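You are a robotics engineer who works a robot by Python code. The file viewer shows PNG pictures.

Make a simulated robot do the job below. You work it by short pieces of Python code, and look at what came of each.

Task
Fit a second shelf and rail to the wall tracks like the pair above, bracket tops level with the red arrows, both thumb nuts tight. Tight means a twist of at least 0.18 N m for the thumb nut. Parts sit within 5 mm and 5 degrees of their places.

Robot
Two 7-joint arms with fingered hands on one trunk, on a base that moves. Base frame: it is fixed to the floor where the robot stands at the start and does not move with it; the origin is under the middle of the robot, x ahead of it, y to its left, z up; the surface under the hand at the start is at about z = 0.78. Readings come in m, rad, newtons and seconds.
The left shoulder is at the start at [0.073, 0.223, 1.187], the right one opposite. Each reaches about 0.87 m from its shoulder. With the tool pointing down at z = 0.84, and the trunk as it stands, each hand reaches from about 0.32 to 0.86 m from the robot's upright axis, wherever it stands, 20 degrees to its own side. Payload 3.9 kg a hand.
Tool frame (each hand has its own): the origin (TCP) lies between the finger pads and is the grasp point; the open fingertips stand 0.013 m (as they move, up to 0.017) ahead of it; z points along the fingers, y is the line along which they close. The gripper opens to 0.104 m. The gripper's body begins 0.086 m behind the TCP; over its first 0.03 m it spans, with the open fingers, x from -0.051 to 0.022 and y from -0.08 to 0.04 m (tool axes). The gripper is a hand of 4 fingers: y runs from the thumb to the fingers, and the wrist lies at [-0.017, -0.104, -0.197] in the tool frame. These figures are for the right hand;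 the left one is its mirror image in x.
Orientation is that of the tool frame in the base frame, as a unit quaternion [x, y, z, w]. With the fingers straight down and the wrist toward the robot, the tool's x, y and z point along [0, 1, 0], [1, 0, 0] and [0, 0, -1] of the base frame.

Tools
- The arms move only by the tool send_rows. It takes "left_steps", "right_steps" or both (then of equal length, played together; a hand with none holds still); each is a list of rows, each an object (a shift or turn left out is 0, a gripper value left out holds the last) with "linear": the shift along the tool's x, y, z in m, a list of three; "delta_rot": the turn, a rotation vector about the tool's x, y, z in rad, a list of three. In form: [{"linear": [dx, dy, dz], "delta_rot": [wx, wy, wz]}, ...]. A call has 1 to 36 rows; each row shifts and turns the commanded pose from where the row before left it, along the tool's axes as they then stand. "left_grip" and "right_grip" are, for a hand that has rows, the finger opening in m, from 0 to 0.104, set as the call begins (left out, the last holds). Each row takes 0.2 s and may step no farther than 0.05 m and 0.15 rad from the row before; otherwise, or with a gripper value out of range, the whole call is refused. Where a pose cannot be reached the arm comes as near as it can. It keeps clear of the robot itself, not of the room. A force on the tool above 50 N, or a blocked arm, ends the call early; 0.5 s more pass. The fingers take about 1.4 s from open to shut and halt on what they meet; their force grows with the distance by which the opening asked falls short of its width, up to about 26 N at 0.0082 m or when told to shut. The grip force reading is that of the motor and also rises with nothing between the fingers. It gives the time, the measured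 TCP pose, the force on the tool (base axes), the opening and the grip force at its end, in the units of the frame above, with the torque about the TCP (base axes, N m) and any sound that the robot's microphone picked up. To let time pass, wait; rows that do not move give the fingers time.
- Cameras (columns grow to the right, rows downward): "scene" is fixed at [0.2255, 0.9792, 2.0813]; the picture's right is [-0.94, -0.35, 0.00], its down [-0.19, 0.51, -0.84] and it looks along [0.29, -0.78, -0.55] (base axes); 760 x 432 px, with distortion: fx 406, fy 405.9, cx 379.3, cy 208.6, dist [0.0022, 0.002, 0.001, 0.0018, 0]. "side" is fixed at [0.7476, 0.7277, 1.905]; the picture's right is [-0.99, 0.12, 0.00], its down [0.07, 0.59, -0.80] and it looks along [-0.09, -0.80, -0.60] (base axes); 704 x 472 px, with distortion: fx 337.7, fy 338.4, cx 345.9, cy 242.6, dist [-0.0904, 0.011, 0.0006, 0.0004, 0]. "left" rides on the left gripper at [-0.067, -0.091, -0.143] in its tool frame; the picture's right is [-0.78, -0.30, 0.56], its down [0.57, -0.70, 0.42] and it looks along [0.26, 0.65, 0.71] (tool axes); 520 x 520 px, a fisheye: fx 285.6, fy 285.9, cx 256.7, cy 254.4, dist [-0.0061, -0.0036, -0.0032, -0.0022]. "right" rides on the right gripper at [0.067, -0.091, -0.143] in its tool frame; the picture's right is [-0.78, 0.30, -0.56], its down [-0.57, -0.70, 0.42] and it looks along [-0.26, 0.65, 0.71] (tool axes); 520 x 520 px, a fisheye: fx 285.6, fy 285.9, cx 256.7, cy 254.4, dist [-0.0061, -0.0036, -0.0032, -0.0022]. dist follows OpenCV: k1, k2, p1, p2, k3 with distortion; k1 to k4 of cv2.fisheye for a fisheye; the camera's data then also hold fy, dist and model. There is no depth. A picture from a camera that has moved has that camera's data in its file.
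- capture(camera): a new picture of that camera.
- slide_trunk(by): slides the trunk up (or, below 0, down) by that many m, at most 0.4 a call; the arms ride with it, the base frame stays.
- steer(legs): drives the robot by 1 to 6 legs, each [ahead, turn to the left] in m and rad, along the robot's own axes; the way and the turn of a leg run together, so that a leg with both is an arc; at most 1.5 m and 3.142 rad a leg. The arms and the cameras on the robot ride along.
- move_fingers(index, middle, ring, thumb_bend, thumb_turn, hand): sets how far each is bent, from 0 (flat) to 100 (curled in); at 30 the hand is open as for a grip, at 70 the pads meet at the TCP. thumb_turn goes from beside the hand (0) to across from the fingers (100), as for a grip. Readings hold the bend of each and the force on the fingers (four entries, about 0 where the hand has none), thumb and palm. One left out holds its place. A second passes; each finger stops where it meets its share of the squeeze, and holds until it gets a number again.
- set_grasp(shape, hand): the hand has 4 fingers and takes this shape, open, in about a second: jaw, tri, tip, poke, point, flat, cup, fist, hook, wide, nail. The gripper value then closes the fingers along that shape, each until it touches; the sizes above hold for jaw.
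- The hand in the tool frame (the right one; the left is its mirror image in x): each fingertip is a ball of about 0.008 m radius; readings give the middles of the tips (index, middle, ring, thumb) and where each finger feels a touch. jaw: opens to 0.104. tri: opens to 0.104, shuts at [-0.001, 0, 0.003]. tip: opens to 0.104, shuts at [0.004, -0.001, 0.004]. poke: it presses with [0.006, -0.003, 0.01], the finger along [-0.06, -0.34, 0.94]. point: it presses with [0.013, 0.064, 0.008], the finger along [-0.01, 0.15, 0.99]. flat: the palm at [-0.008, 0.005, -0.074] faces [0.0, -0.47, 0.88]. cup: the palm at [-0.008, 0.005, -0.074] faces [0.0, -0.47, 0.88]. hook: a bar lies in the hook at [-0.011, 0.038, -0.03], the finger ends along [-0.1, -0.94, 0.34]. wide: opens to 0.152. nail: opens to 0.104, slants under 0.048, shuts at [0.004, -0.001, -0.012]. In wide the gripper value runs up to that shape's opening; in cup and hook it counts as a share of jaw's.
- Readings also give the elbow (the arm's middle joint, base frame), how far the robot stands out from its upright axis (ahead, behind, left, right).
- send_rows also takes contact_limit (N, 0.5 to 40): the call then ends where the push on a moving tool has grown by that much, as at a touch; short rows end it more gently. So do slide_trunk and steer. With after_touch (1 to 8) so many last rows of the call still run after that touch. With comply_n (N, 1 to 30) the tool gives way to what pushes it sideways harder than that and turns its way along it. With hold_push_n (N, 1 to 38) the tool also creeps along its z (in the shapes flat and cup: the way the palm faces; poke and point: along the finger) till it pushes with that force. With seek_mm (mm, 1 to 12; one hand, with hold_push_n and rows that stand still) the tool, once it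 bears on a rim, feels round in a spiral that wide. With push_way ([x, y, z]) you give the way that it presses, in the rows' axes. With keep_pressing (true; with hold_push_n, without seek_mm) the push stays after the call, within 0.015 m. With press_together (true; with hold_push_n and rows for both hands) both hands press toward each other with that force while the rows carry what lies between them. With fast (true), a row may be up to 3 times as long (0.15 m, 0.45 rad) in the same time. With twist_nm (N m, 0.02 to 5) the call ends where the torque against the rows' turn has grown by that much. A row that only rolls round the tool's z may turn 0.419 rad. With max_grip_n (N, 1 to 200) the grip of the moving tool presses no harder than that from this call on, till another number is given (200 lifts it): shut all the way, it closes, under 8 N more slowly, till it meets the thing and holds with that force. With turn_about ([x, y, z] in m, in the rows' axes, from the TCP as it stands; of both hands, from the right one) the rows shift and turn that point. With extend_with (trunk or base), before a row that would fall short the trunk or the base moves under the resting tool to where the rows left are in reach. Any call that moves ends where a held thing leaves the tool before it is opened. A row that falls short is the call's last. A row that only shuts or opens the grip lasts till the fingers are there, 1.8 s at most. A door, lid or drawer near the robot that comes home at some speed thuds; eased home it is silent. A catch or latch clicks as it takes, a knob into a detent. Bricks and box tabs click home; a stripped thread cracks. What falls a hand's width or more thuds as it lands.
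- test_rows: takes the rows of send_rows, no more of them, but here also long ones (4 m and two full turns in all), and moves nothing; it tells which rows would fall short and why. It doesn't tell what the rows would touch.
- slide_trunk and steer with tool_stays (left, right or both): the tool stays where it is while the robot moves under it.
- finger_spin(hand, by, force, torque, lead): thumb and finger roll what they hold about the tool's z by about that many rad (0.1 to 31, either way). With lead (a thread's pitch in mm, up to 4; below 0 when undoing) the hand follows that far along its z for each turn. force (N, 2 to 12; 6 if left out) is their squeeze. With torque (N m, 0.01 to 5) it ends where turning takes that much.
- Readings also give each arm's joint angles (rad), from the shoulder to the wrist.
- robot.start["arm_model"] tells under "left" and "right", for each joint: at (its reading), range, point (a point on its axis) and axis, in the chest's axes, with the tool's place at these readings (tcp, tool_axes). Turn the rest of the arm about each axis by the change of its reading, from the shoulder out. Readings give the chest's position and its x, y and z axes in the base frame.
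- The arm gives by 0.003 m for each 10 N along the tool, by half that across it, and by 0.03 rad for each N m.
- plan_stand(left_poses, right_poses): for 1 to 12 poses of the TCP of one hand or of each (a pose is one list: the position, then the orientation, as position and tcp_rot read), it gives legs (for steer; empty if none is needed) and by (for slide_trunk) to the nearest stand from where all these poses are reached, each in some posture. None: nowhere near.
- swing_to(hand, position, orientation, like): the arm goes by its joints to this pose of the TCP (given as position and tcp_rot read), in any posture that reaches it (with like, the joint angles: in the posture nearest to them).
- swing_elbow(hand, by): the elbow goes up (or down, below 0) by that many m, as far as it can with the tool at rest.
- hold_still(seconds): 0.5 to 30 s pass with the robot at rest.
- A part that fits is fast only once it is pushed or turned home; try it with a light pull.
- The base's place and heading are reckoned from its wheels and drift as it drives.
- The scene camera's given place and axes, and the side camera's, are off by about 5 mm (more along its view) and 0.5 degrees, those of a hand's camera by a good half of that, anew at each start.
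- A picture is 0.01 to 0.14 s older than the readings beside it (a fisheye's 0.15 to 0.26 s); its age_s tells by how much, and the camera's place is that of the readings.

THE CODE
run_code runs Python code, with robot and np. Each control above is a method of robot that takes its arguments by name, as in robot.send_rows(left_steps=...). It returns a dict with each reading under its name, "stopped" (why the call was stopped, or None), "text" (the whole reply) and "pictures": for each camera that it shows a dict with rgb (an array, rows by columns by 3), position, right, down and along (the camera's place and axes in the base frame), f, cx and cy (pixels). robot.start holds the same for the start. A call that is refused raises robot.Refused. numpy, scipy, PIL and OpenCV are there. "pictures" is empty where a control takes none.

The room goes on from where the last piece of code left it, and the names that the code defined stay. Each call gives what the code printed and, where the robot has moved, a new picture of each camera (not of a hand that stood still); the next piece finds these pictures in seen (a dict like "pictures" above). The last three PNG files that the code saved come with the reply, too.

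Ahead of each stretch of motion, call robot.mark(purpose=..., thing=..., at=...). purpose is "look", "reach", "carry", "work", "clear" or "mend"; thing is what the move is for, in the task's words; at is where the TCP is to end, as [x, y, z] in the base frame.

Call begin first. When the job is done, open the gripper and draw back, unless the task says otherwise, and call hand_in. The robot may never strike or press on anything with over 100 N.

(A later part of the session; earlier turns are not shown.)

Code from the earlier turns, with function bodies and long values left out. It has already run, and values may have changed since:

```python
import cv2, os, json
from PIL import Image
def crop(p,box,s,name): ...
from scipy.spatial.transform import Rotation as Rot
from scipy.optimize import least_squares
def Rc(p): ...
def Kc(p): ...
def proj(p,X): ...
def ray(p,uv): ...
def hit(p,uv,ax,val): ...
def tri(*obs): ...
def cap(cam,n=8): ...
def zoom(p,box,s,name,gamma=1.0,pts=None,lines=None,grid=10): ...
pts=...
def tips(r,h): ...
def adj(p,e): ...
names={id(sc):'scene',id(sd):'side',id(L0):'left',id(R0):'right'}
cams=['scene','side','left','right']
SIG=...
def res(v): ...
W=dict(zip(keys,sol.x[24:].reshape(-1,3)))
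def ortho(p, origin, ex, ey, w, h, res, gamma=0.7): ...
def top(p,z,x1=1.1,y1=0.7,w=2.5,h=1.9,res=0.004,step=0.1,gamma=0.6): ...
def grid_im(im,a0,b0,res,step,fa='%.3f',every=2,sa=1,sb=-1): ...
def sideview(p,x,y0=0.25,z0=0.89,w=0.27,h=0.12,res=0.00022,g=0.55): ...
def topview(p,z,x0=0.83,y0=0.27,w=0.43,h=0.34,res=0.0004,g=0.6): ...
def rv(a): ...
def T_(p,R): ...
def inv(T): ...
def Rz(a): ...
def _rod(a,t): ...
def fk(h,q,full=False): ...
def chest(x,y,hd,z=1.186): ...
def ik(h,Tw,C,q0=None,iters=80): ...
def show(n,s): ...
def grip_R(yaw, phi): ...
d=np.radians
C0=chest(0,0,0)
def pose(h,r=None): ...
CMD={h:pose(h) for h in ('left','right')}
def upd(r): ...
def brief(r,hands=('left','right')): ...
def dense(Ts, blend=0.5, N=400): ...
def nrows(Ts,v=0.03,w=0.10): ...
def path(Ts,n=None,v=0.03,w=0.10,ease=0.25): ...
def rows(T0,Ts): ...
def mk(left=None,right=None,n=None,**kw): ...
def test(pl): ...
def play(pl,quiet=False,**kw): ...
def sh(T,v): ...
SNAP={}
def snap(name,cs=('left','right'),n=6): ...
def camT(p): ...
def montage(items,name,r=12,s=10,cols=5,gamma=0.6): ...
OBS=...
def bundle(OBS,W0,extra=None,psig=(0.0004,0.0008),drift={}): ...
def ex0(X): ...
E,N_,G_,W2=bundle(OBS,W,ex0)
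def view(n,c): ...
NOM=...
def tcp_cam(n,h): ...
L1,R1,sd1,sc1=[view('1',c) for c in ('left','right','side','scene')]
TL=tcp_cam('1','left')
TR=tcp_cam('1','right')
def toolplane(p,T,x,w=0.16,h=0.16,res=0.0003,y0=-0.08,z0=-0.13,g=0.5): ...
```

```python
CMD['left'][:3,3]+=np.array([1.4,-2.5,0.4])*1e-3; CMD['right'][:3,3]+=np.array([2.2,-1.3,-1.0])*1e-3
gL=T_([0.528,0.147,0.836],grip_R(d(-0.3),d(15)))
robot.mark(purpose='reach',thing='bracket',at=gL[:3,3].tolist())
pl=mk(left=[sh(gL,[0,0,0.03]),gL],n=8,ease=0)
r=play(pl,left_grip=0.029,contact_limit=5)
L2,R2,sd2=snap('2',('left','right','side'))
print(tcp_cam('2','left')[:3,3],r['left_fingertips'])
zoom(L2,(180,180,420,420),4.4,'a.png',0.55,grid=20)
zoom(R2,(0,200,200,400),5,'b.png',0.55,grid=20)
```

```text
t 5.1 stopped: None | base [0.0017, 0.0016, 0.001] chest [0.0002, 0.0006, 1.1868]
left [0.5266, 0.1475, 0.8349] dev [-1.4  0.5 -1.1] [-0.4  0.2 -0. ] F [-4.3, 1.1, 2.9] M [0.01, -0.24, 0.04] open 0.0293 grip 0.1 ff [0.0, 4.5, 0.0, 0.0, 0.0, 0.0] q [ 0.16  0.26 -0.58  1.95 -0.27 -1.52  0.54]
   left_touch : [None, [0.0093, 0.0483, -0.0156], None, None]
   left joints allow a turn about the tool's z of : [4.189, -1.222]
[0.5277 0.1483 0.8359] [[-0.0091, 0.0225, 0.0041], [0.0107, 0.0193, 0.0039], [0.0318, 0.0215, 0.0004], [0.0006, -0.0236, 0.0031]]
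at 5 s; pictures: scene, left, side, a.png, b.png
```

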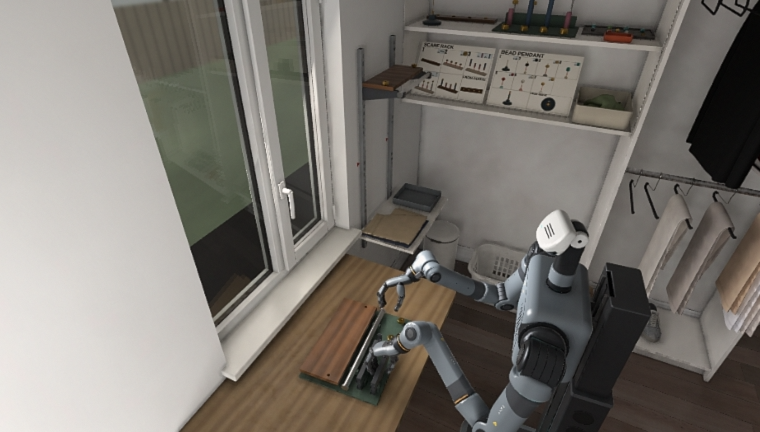

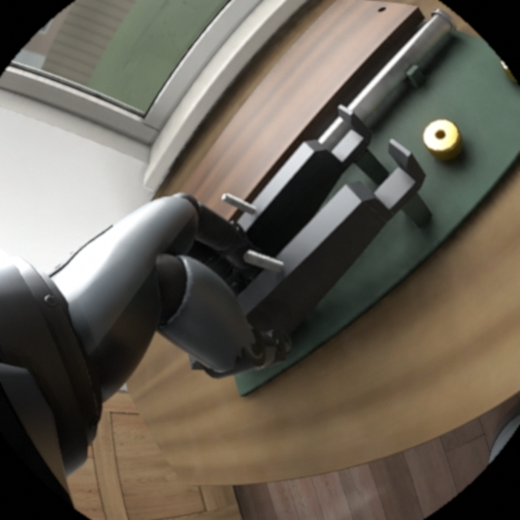

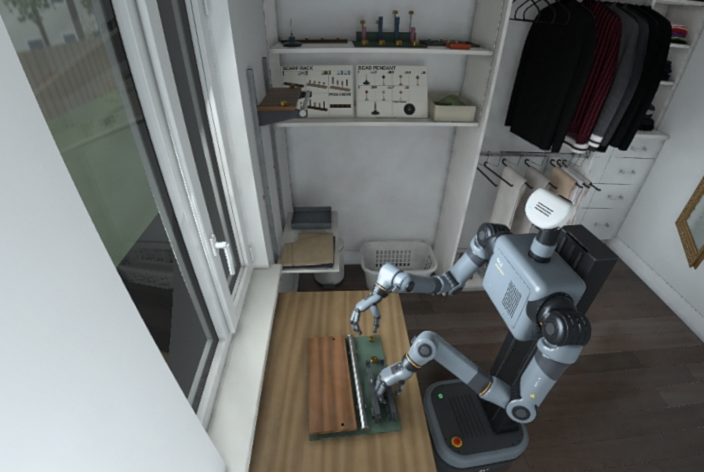

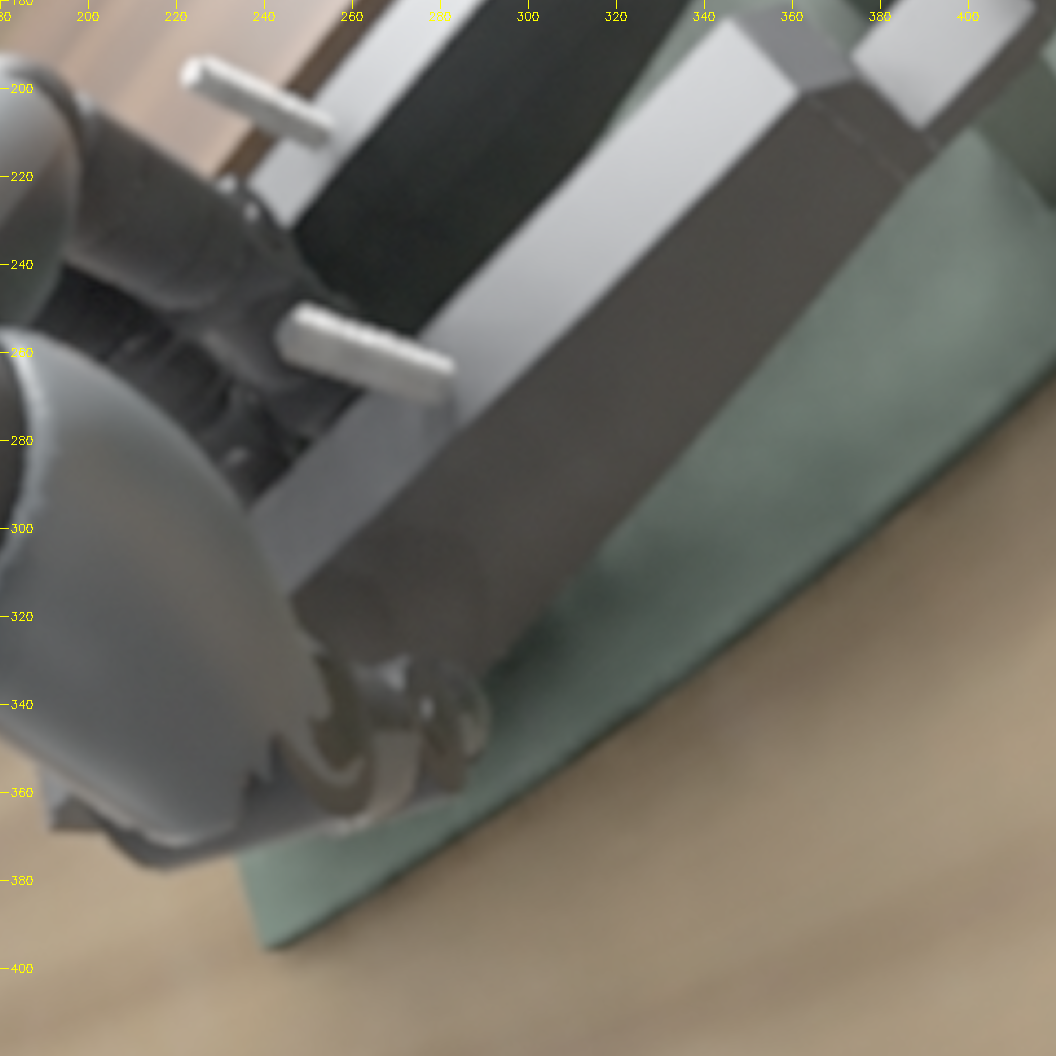

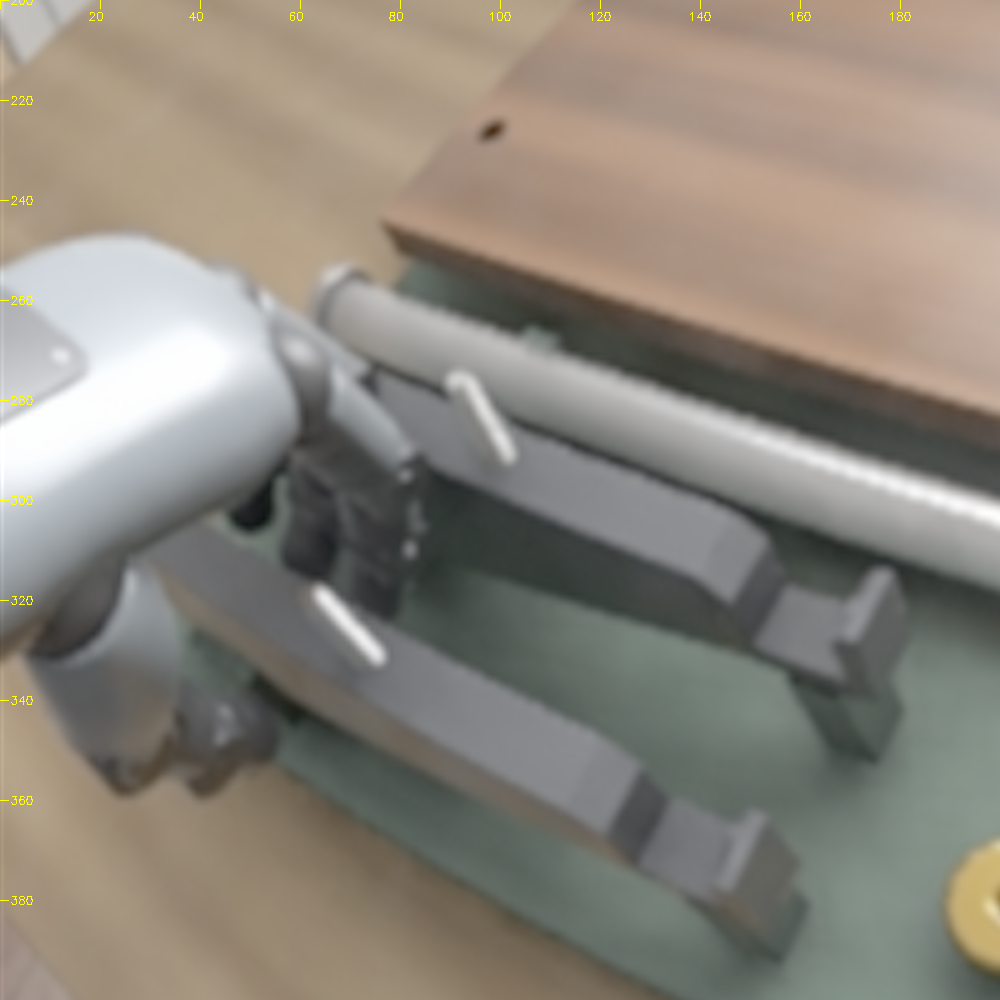

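```python
robot.mark(purpose='reach',thing='bracket',at=gL[:3,3].tolist())
r=play({'left':[CMD['left'].copy()]},left_grip=0.0)
print(r['left_fingertips'],r['left_bend'])
L3,R3=snap('3')
zoom(L3,(180,130,440,400),4,'a.png',0.55,grid=20)
Image.fromarray(np.vstack([topview(p,0.8495,x0=0.61,y0=0.24,w=0.24,h=0.11,res=0.00028) for p in (view('2','left'),L3,R3)])).save('c.png')
```

```text
t 6.6 stopped: None | base [0.0017, 0.0016, 0.001] chest [-0.0007, 0.0003, 1.1865]
left [0.5274, 0.1479, 0.835] dev [-0.6  0.9 -1. ] [-0.  0.  0.] F [1.2, -0.3, 0.9] M [-0.02, -0.07, -0.02] open 0.0143 grip 26.2 ff [10.3, 3.8, 1.9, 0.0, 15.2, 0.1] q [ 0.16  0.26 -0.58  1.94 -0.26 -1.52  0.54]
   left_mean force : [-0.7, -0.06, 0.96]
   left_touch : [[-0.0078, 0.0103, 0.0038], [0.0108, 0.0102, 0.0038], [0.03, 0.0104, 0.0002], [0.0005, -0.0066, 0.0008]]
   right_mean force : [-0.14, -0.04, 0.02]
   left joints allow a turn about the tool's z of : [4.189, -1.222]
[[-0.0084, 0.0155, 0.004], [0.0106, 0.0164, 0.003], [0.031, 0.0155, 0.0003], [0.0003, -0.0122, 0.0016]] [64.0, 65.0, 64.0, 65.0, 100.0]
at 7 s; pictures: scene, left, side, a.png, c.png
```

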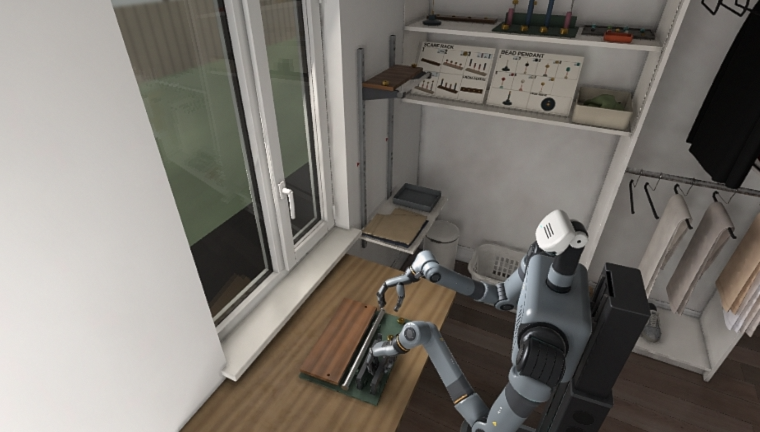

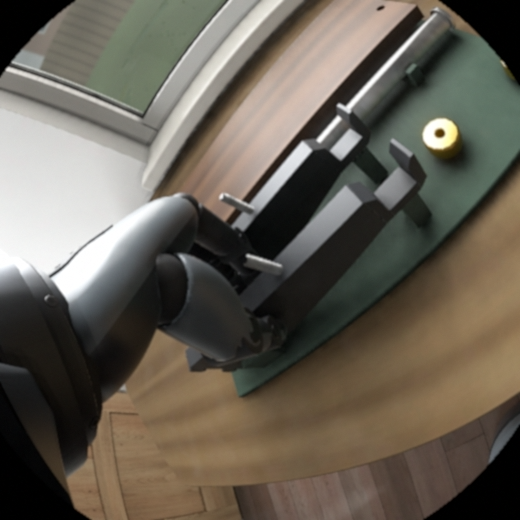

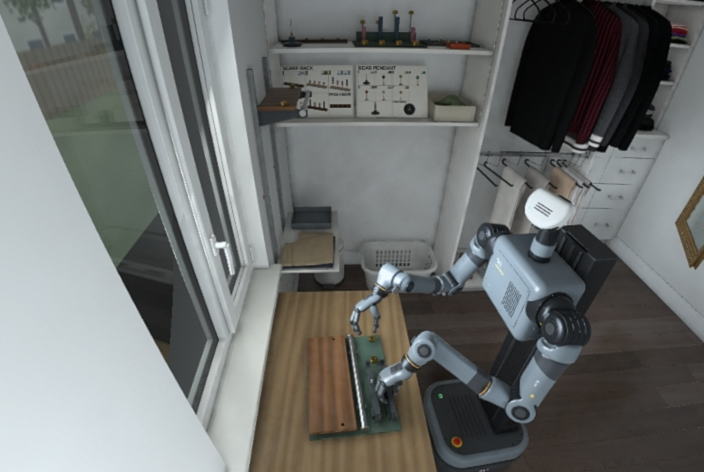

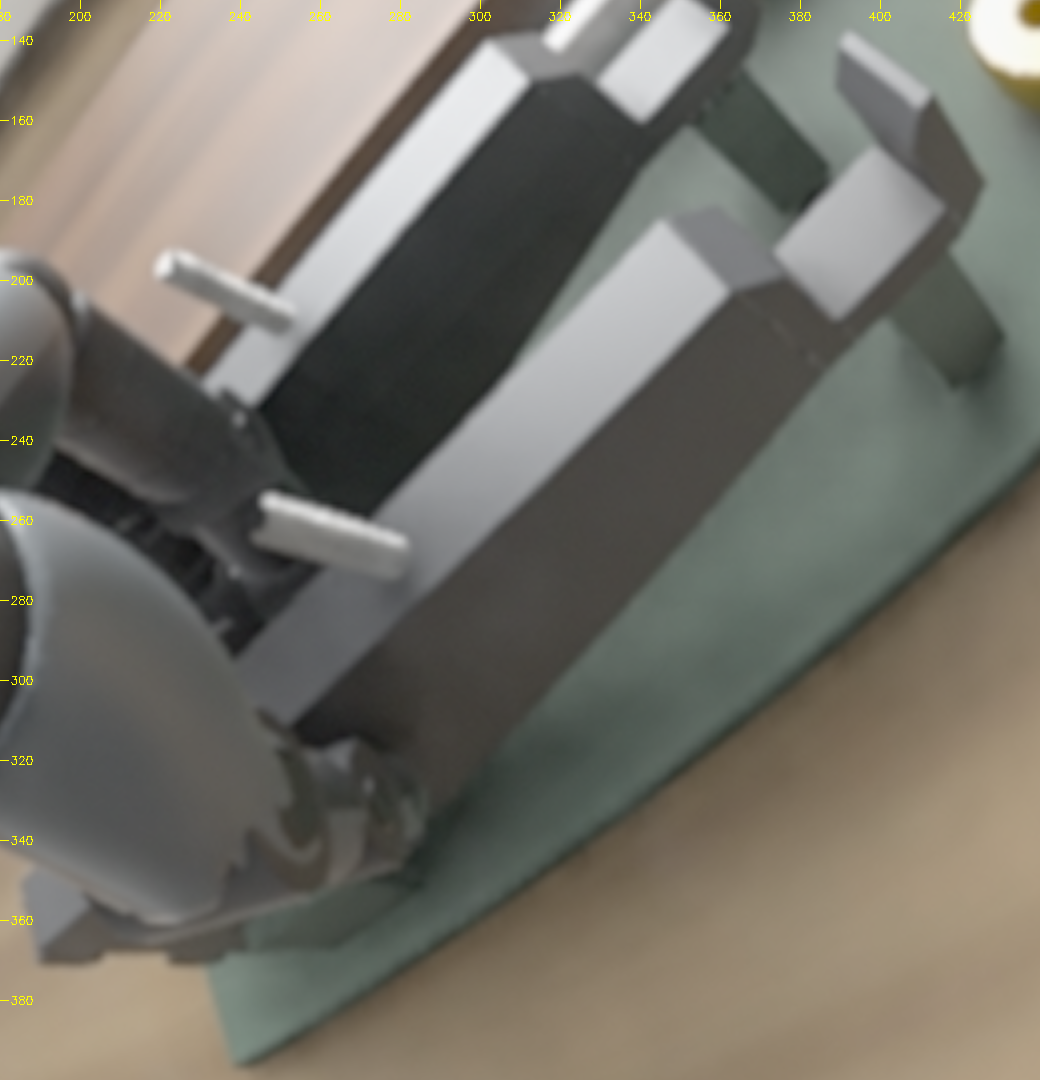

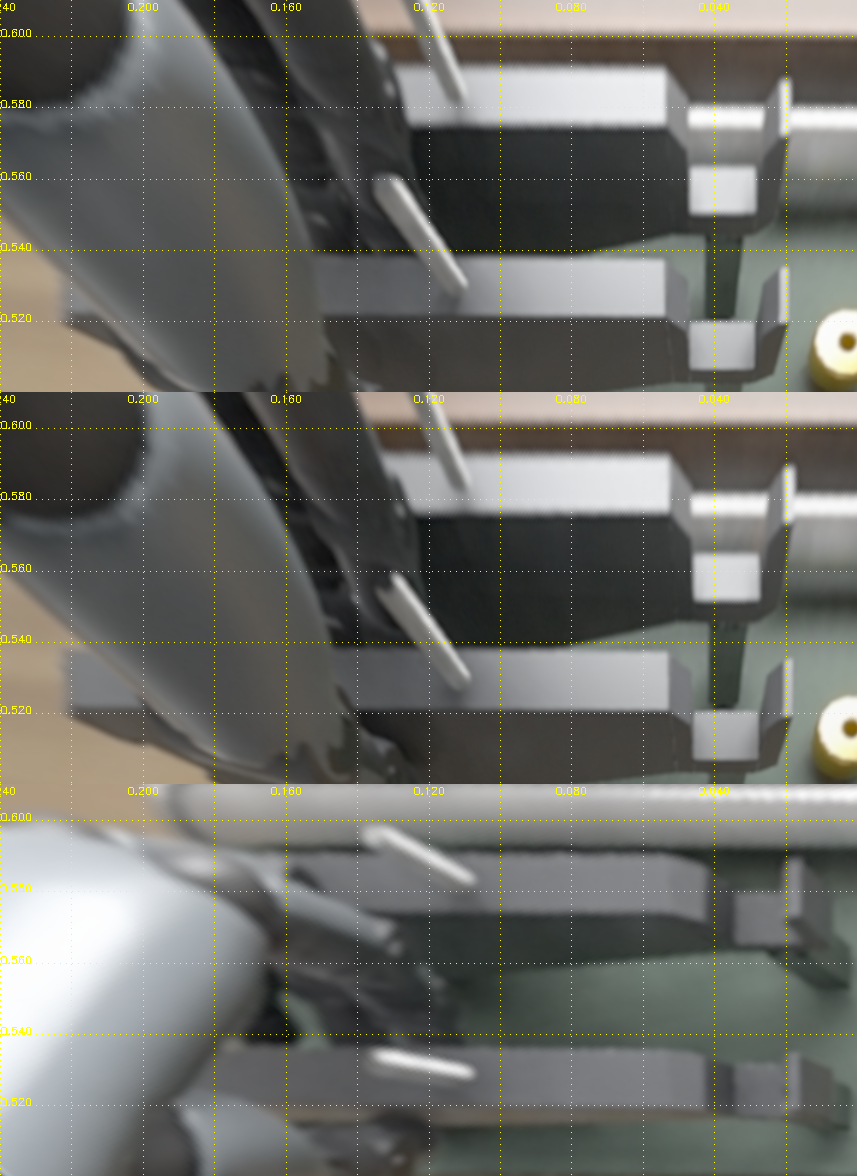

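```python
carL=T_([0.50,0.36,1.0],grip_R(d(-70),d(15)))
gR=T_([0.583,0.156,0.8355],grip_R(d(-0.3),d(35)))
preR=sh(gR,[0,-0.02,0.06])
show('carL',ik('left',carL,C0))
n=18
pl={'left':path([CMD['left'],sh(CMD['left'],[0,0,0.12]),carL],n)}
pl['right']=[CMD['right'].copy()]*9+path([CMD['right'],preR],9)
test(pl)
for i in range(0,n,2): print(i,pl['left'][i][:3,3],pl['right'][i][:3,3])
```

```text
carL err 0.0 m 0.45 q [-0.04  1.3   0.24  2.07  1.73 -1.25 -0.88] el [0.09 0.5  1.12] wr [0.43 0.45 1.19]
test: 18 rows every row is in reach
left fingertips at the last pose, as now bent (base frame): [[0.498, 0.345, 0.993], [0.515, 0.35, 0.999], [0.532, 0.357, 1.007], [0.495, 0.373, 0.997]]
right fingertips at the last pose, as now bent (base frame): [[0.608, 0.147, 0.899], [0.609, 0.131, 0.888], [0.609, 0.112, 0.878], [0.553, 0.139, 0.895]]
0 [0.528  0.147  0.8399] [ 0.5757 -0.0613  0.919 ]
2 [0.528  0.147  0.8709] [ 0.5757 -0.0613  0.919 ]
4 [0.5274 0.1516 0.9325] [ 0.5757 -0.0613  0.919 ]
6 [0.5235 0.1813 0.9631] [ 0.5757 -0.0613  0.919 ]
8 [0.5181 0.222  0.9715] [ 0.5757 -0.0613  0.919 ]
10 [0.5128 0.2627 0.9799] [ 0.5767 -0.0354  0.9159]
12 [0.5074 0.3034 0.9883] [0.5788 0.0228 0.909 ]
14 [0.5027 0.3396 0.9958] [0.581 0.081 0.902]
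16 [0.5003 0.3577 0.9995] [0.5828 0.1295 0.8963]
at 7 s; pictures: scene, side
```

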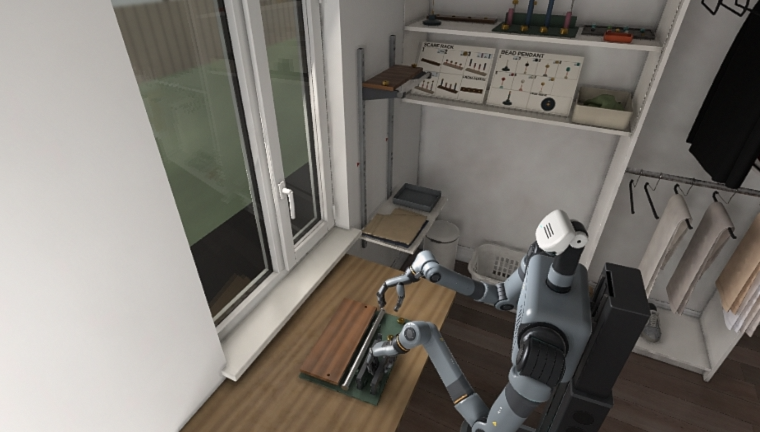

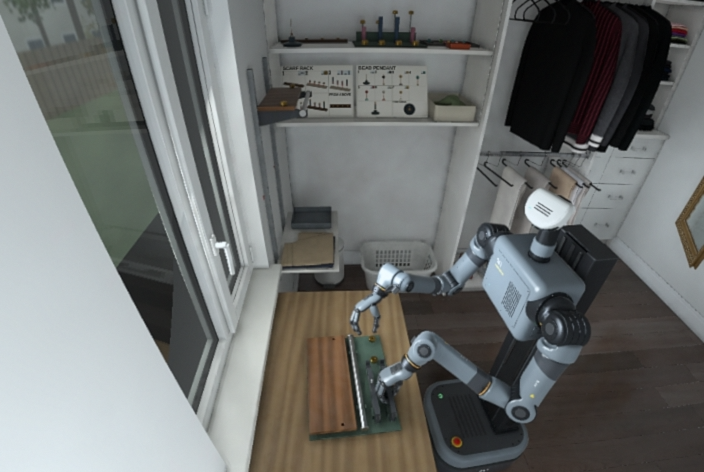

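```python
robot.mark(purpose='carry',thing='bracket',at=carL[:3,3].tolist())
r=play(pl)
L4,R4=snap('4')
print(r['left_fingertips'],tcp_cam('4','left')[:3,3],tcp_cam('4','right')[:3,3])
zoom(L4,(180,130,440,400),4,'a.png',0.55,grid=20)
zoom(R4,(40,160,340,460),3.6,'b.png',0.55,grid=20)
```

```text
t 8.4 stopped: stopped in row 7 (left hand): the held thing left the tool; the commanded pose is now the measured one | base [0.0017, 0.0016, 0.001] chest [0.0004, -0.0016, 1.1863]
left [0.5255, 0.1556, 0.9398] dev [  25.5 -204.4  -60.2] [ 17.4   0.1 -66.1] F [-0.4, -0.4, -0.3] M [0.01, 0.01, 0.07] open 0.0008 grip 0.1 ff [0.0, 0.1, 0.1, 0.0, 0.1, 0.0] q [ 0.29  0.23 -0.48  2.11 -0.19 -1.79  0.39]
right [0.5756, -0.0605, 0.9184] dev [  -7.4 -196.5   22.9] [ 0. -0. -0.] F [0.3, -0.5, -0.3] M [-0.02, 0.0, 0.06] open 0.0389 grip 0.1 ff [0.0, 0.0, 0.0, 0.0, 0.0, 0.0] q [ 0.23  0.22 -0.3   2.01  0.44 -1.29  0.74]
   left joints allow a turn about the tool's z of : [4.189, -1.047]
   right joints allow a turn about the tool's z of : [1.222, -3.665]
   heard : thud
   stopped in row 7 (left hand) : the held thing left the tool; the commanded pose is now the measured one
[[-0.0067, 0.0075, 0.0043], [0.011, 0.0091, 0.0041], [0.031, 0.0104, 0.0003], [0.001, -0.0059, 0.0021]] [0.526  0.1568 0.9395] [ 0.5773 -0.0626  0.9178]
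at 8 s; pictures: scene, left, side, a.png, b.png
```

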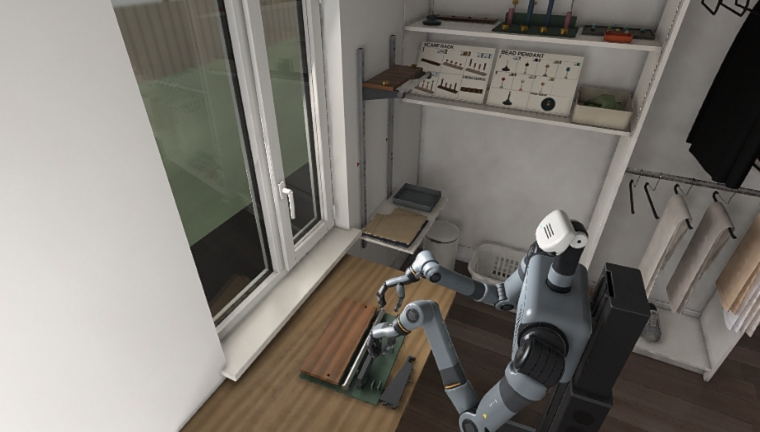

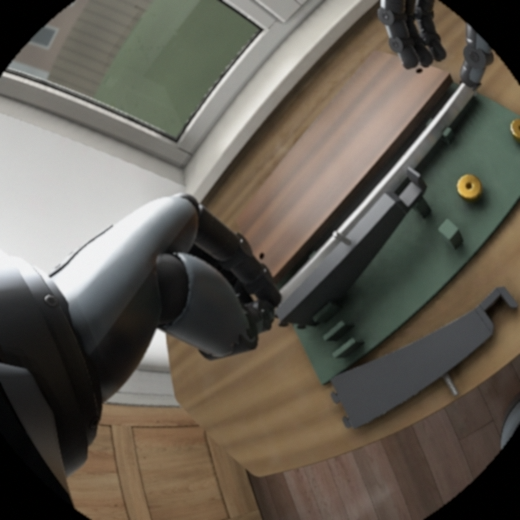

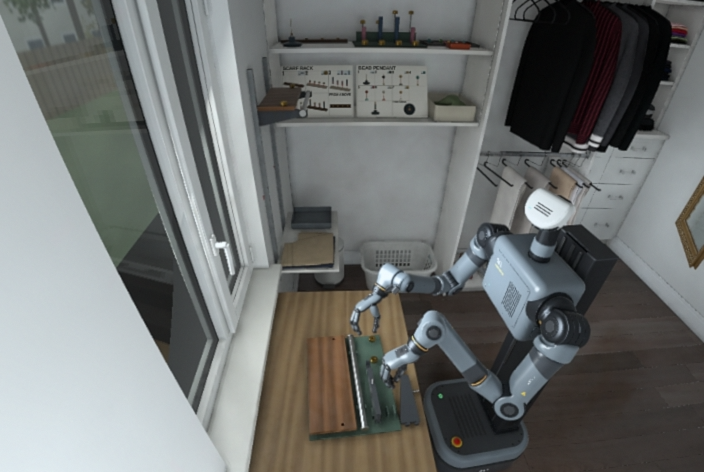

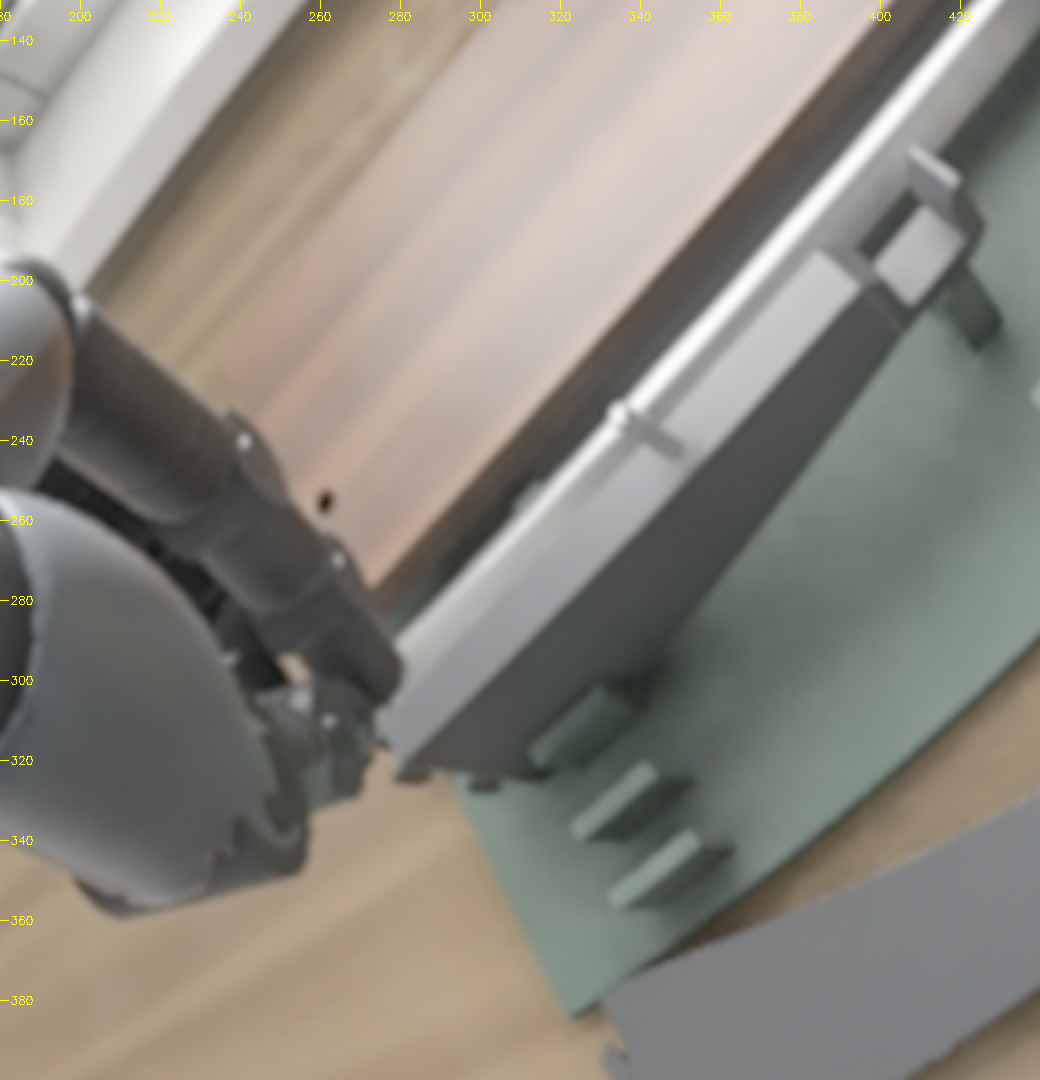

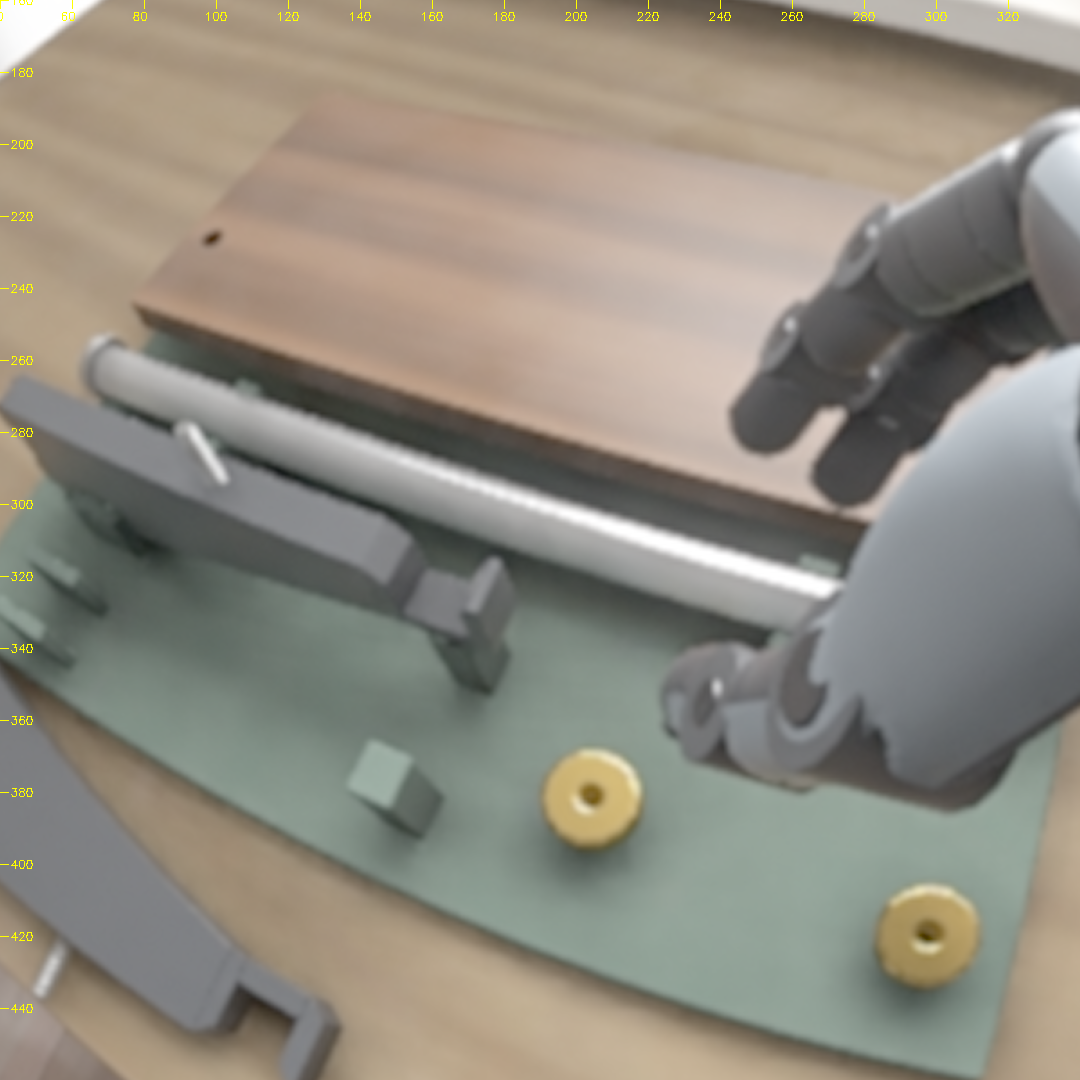

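```python
sd4,sc4=snap('4f',('side','scene'))
print(r['text'][:1500])
Image.fromarray(topview(L4,0.797,x0=0.54,y0=0.27,w=0.28,h=0.16,res=0.00024)).save('a.png')
Image.fromarray(np.vstack([topview(p,0.797,x0=0.54,y0=0.27,w=0.28,h=0.16,res=0.0004) for p in (R4,sd4,sc4)])).save('b.png')
zoom(L4,(320,360,380,440),13,'c.png',0.6,grid=10)
```

```text
clock: 8.4
left_position: [0.5255, 0.1556, 0.9398]
left_tcp_rot: [0.711, 0.691, 0.095, -0.089]
left_wrist_force: [-0.4, -0.4, -0.3]
left_ft_torque: [0.01, 0.01, 0.07]
left_opening: 0.0008
left_gripper_force: 0.1
left_shape: jaw
left_bend: [70.0, 69.0, 69.0, 71.0, 100.0]
left_finger forces: [0.0, 0.1, 0.1, 0.0, 0.1, 0.0]
left_fingertips: [[-0.0067, 0.0075, 0.0043], [0.011, 0.0091, 0.0041], [0.031, 0.0104, 0.0003], [0.001, -0.0059, 0.0021]]
left_joint angles: [0.293, 0.229, -0.48, 2.114, -0.188, -1.791, 0.389]
left_elbow: [0.1866, 0.2689, 0.9222]
right_position: [0.5756, -0.0605, 0.9184]
right_tcp_rot: [0.676, 0.673, 0.213, -0.212]
right_wrist_force: [0.3, -0.5, -0.3]
right_ft_torque: [-0.02, 0.0, 0.06]
right_opening: 0.0389
right_gripper_force: 0.1
right_shape: jaw
right_bend: [55.0, 55.0, 55.0, 56.0, 100.0]
right_finger forces: [0.0, 0.0, 0.0, 0.0, 0.0, 0.0]
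right_fingertips: [[0.0085, 0.0273, 0.0045], [-0.011, 0.0279, 0.004], [-0.0313, 0.028, 0.0005], [-0.0007, -0.0281, 0.003]]
right_joint angles: [0.23, 0.22, -0.302, 2.014, 0.44, -1.288, 0.738]
right_elbow: [0.167, -0.2746, 0.9182]
left joints allow a turn about the tool's z of: [4.189, -1.047]
right joints allow a turn about the tool's z of: [1.222, -3.665]
trunk travel left (down, up): [-0.64, 0.3]
robot x, y, heading: [0.0017, 0.0016, 0.001]
stands out: [0.64, 0.235, 0.336, 0.339]
chest position: [0.0004, -0.0016, 1.1863]
chest axes: [[1.0, 0.0, -0.0007], [0.0, 1.0, 0.0014], [0.0007, -0.0014, 1.0]]
heard: thud
stopped in
at 8 s; pictures: a.png, b.png, c.png
```

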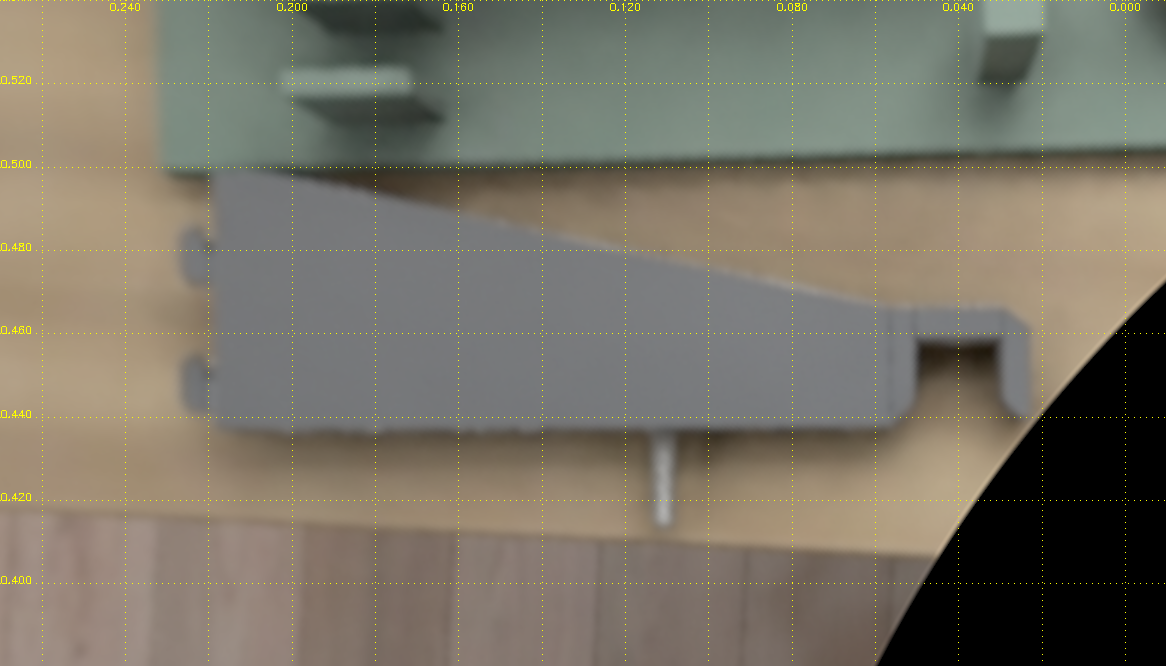

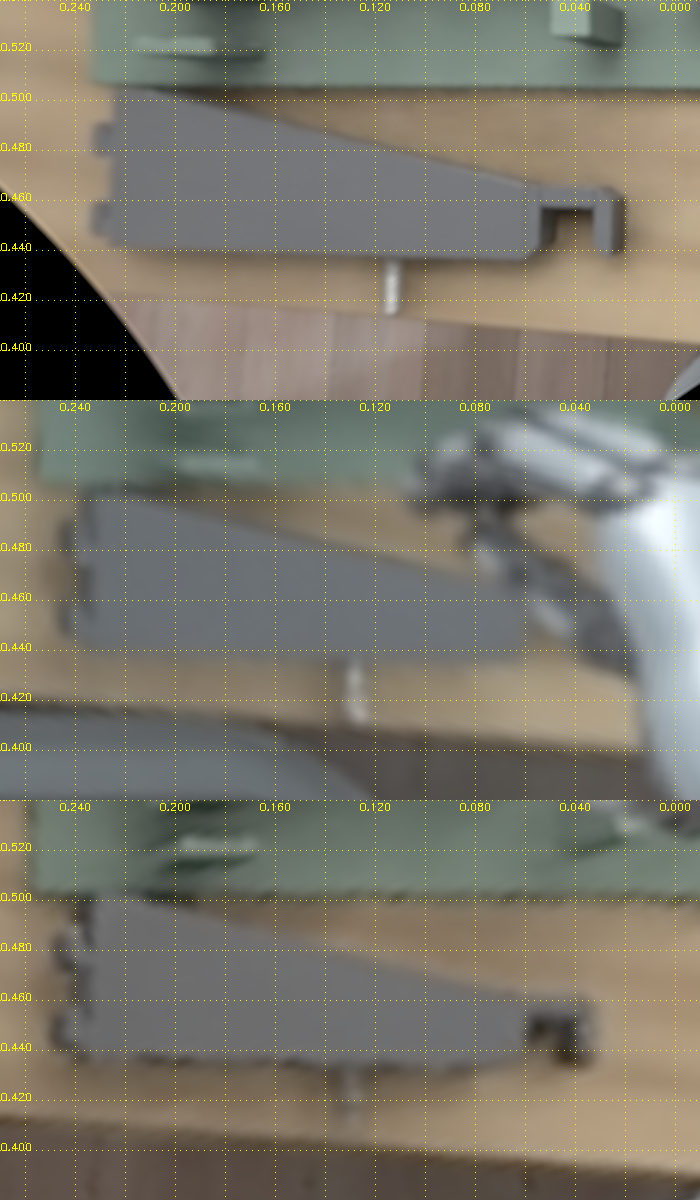

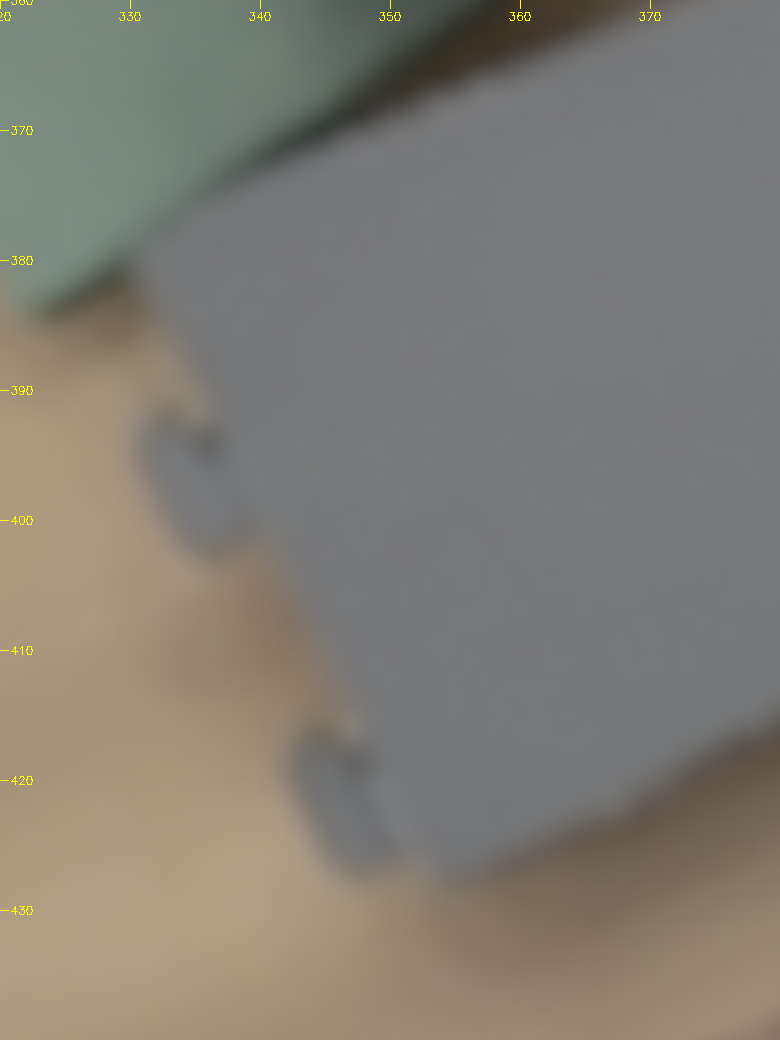

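```python
montage([('L '+k,L4,W[k]) for k in ('holeR','holeL','nut2','matNL','studA')]+[('R '+k,R4,W[k]) for k in ('holeL','nut1','nut2','matNR','shNL')]+[('sc '+k,sc4,W[k]) for k in ('holeL','holeR','matNL','shNL','shFL')]+[('sd '+k,sd4,W[k]) for k in ('holeL','holeR','matNL','nut1','nut2')],'a.png')
print([SNAP['4'][c]['age_s'] for c in ('left','right')])
```

```text
[0.226, 0.198]
at 8 s; pictures: a.png
```

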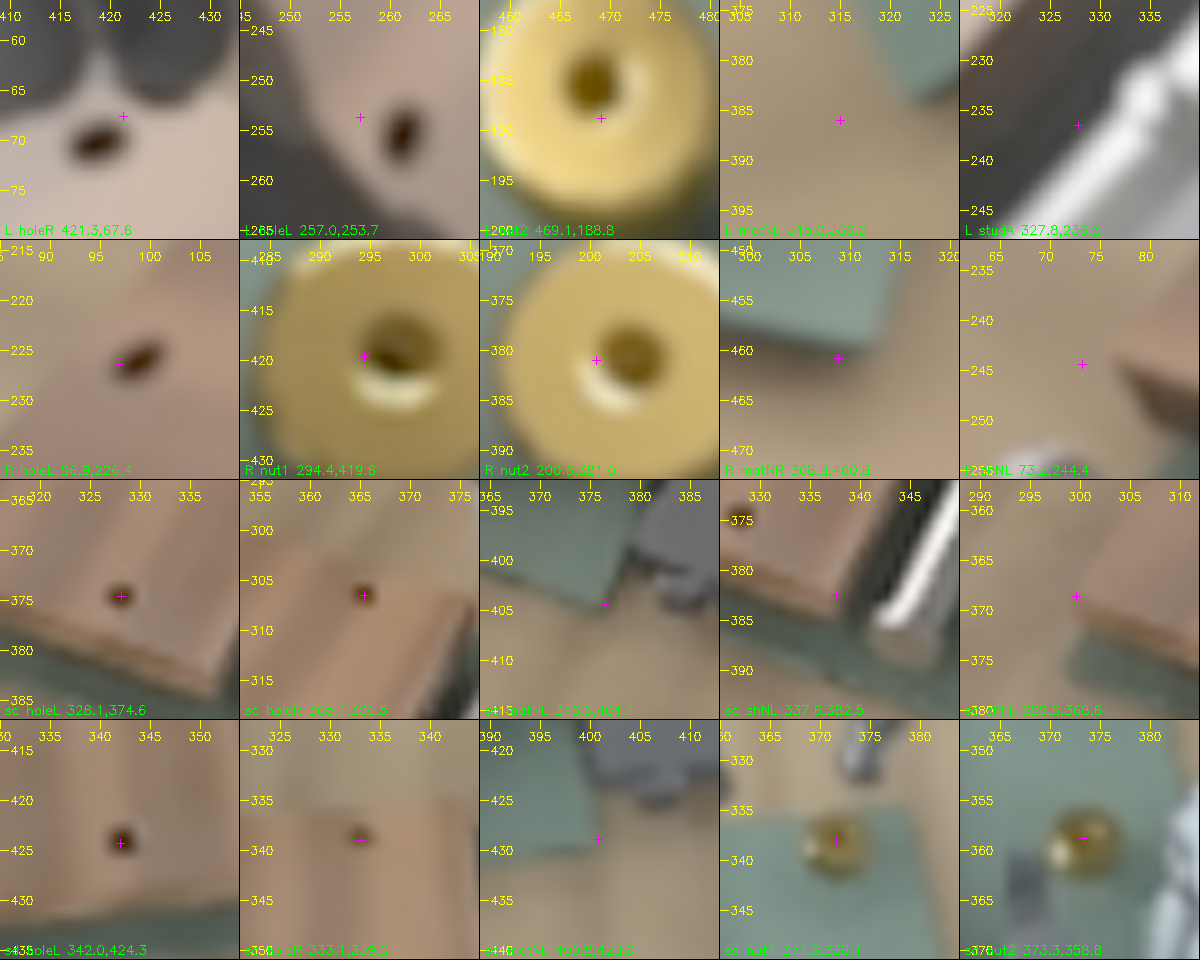

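```python
import time
time.sleep(1.0)
L5,R5,sd5,sc5=snap('5',('left','right','side','scene'))
print(tcp_cam('5','left')[:3,3],tcp_cam('4','left')[:3,3],tcp_cam('5','right')[:3,3],tcp_cam('4','right')[:3,3])
montage([('L '+k,L5,W[k]) for k in ('holeR','holeL','nut2','matNL','studA')]+[('R '+k,R5,W[k]) for k in ('holeL','nut1','nut2','matNR','shNL')],'a.png')
```

```text
[0.526  0.1568 0.9395] [0.526  0.1568 0.9395] [ 0.5773 -0.0626  0.9178] [ 0.5773 -0.0626  0.9178]
at 8 s; pictures: a.png
```

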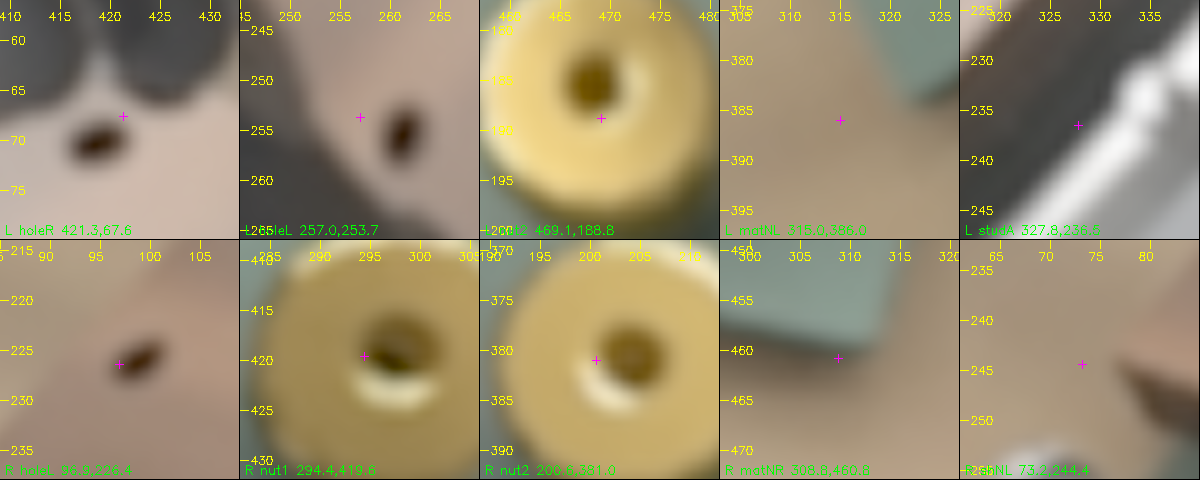

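```python
def settle(t=0.5,hands=('left','right')):
    r=upd(robot.hold_still(seconds=t)); 
    print('settled t',r['clock'],{h:(r.get(h+'_mean force'),r[h+'_ft_torque'],r[h+'_opening'],r[h+'_finger forces']) for h in hands}); return r
r=settle(0.6)
L5,R5,sd5,sc5=snap('5',('left','right','side','scene'))
print(tcp_cam('5','left')[:3,3],tcp_cam('5','right')[:3,3]); brief(r)
montage([('L '+k,L5,W[k]) for k in ('holeR','holeL','nut2','matNL','studA')]+[('R '+k,R5,W[k]) for k in ('holeL','nut1','nut2','matNR','shNL')],'a.png')
Image.fromarray(np.vstack([topview(p,0.797,x0=0.53,y0=0.27,w=0.28,h=0.13,res=0.00024) for p in (L5,R5)])).save('b.png')
```

```text
settled t 9.0 {'left': ([-0.05, 0.0, 0.25], [-0.01, -0.02, -0.01], 0.0001, [0.1, 0.0, 0.1, 0.0, 0.0, 0.0]), 'right': ([0.0, 0.13, 0.08], [-0.01, 0.02, 0.0], 0.0389, [0.0, 0.0, 0.0, 0.0, 0.1, 0.0])}
[0.526  0.1595 0.9403] [ 0.576  -0.0623  0.9172]
t 9.0 stopped: None | base [0.0017, 0.0016, 0.001] chest [0.0006, 0.0, 1.1867]
left [0.5259, 0.156, 0.9393] dev [ 0.4  0.4 -0.5] [-0.1  0.1 -0. ] F [0.3, 0.4, -0.7] M [-0.01, -0.02, -0.01] open 0.0001 grip 26.1 ff [0.1, 0.0, 0.1, 0.0, 0.0, 0.0] q [ 0.29  0.23 -0.48  2.11 -0.19 -1.79  0.39]
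right [0.5754, -0.0605, 0.9177] dev [-0.2  0.  -0.7] [-0.  -0.2 -0. ] F [-0.3, -0.7, -0.2] M [-0.01, 0.02, 0.0] open 0.0389 grip 0.0 ff [0.0, 0.0, 0.0, 0.0, 0.1, 0.0] q [ 0.23  0.22 -0.3   2.01  0.44 -1.29  0.74]
   left_mean force : [-0.05, 0.0, 0.25]
   right_mean force : [0.0, 0.13, 0.08]
at 10 s; pictures: scene, side, a.png, b.png
```

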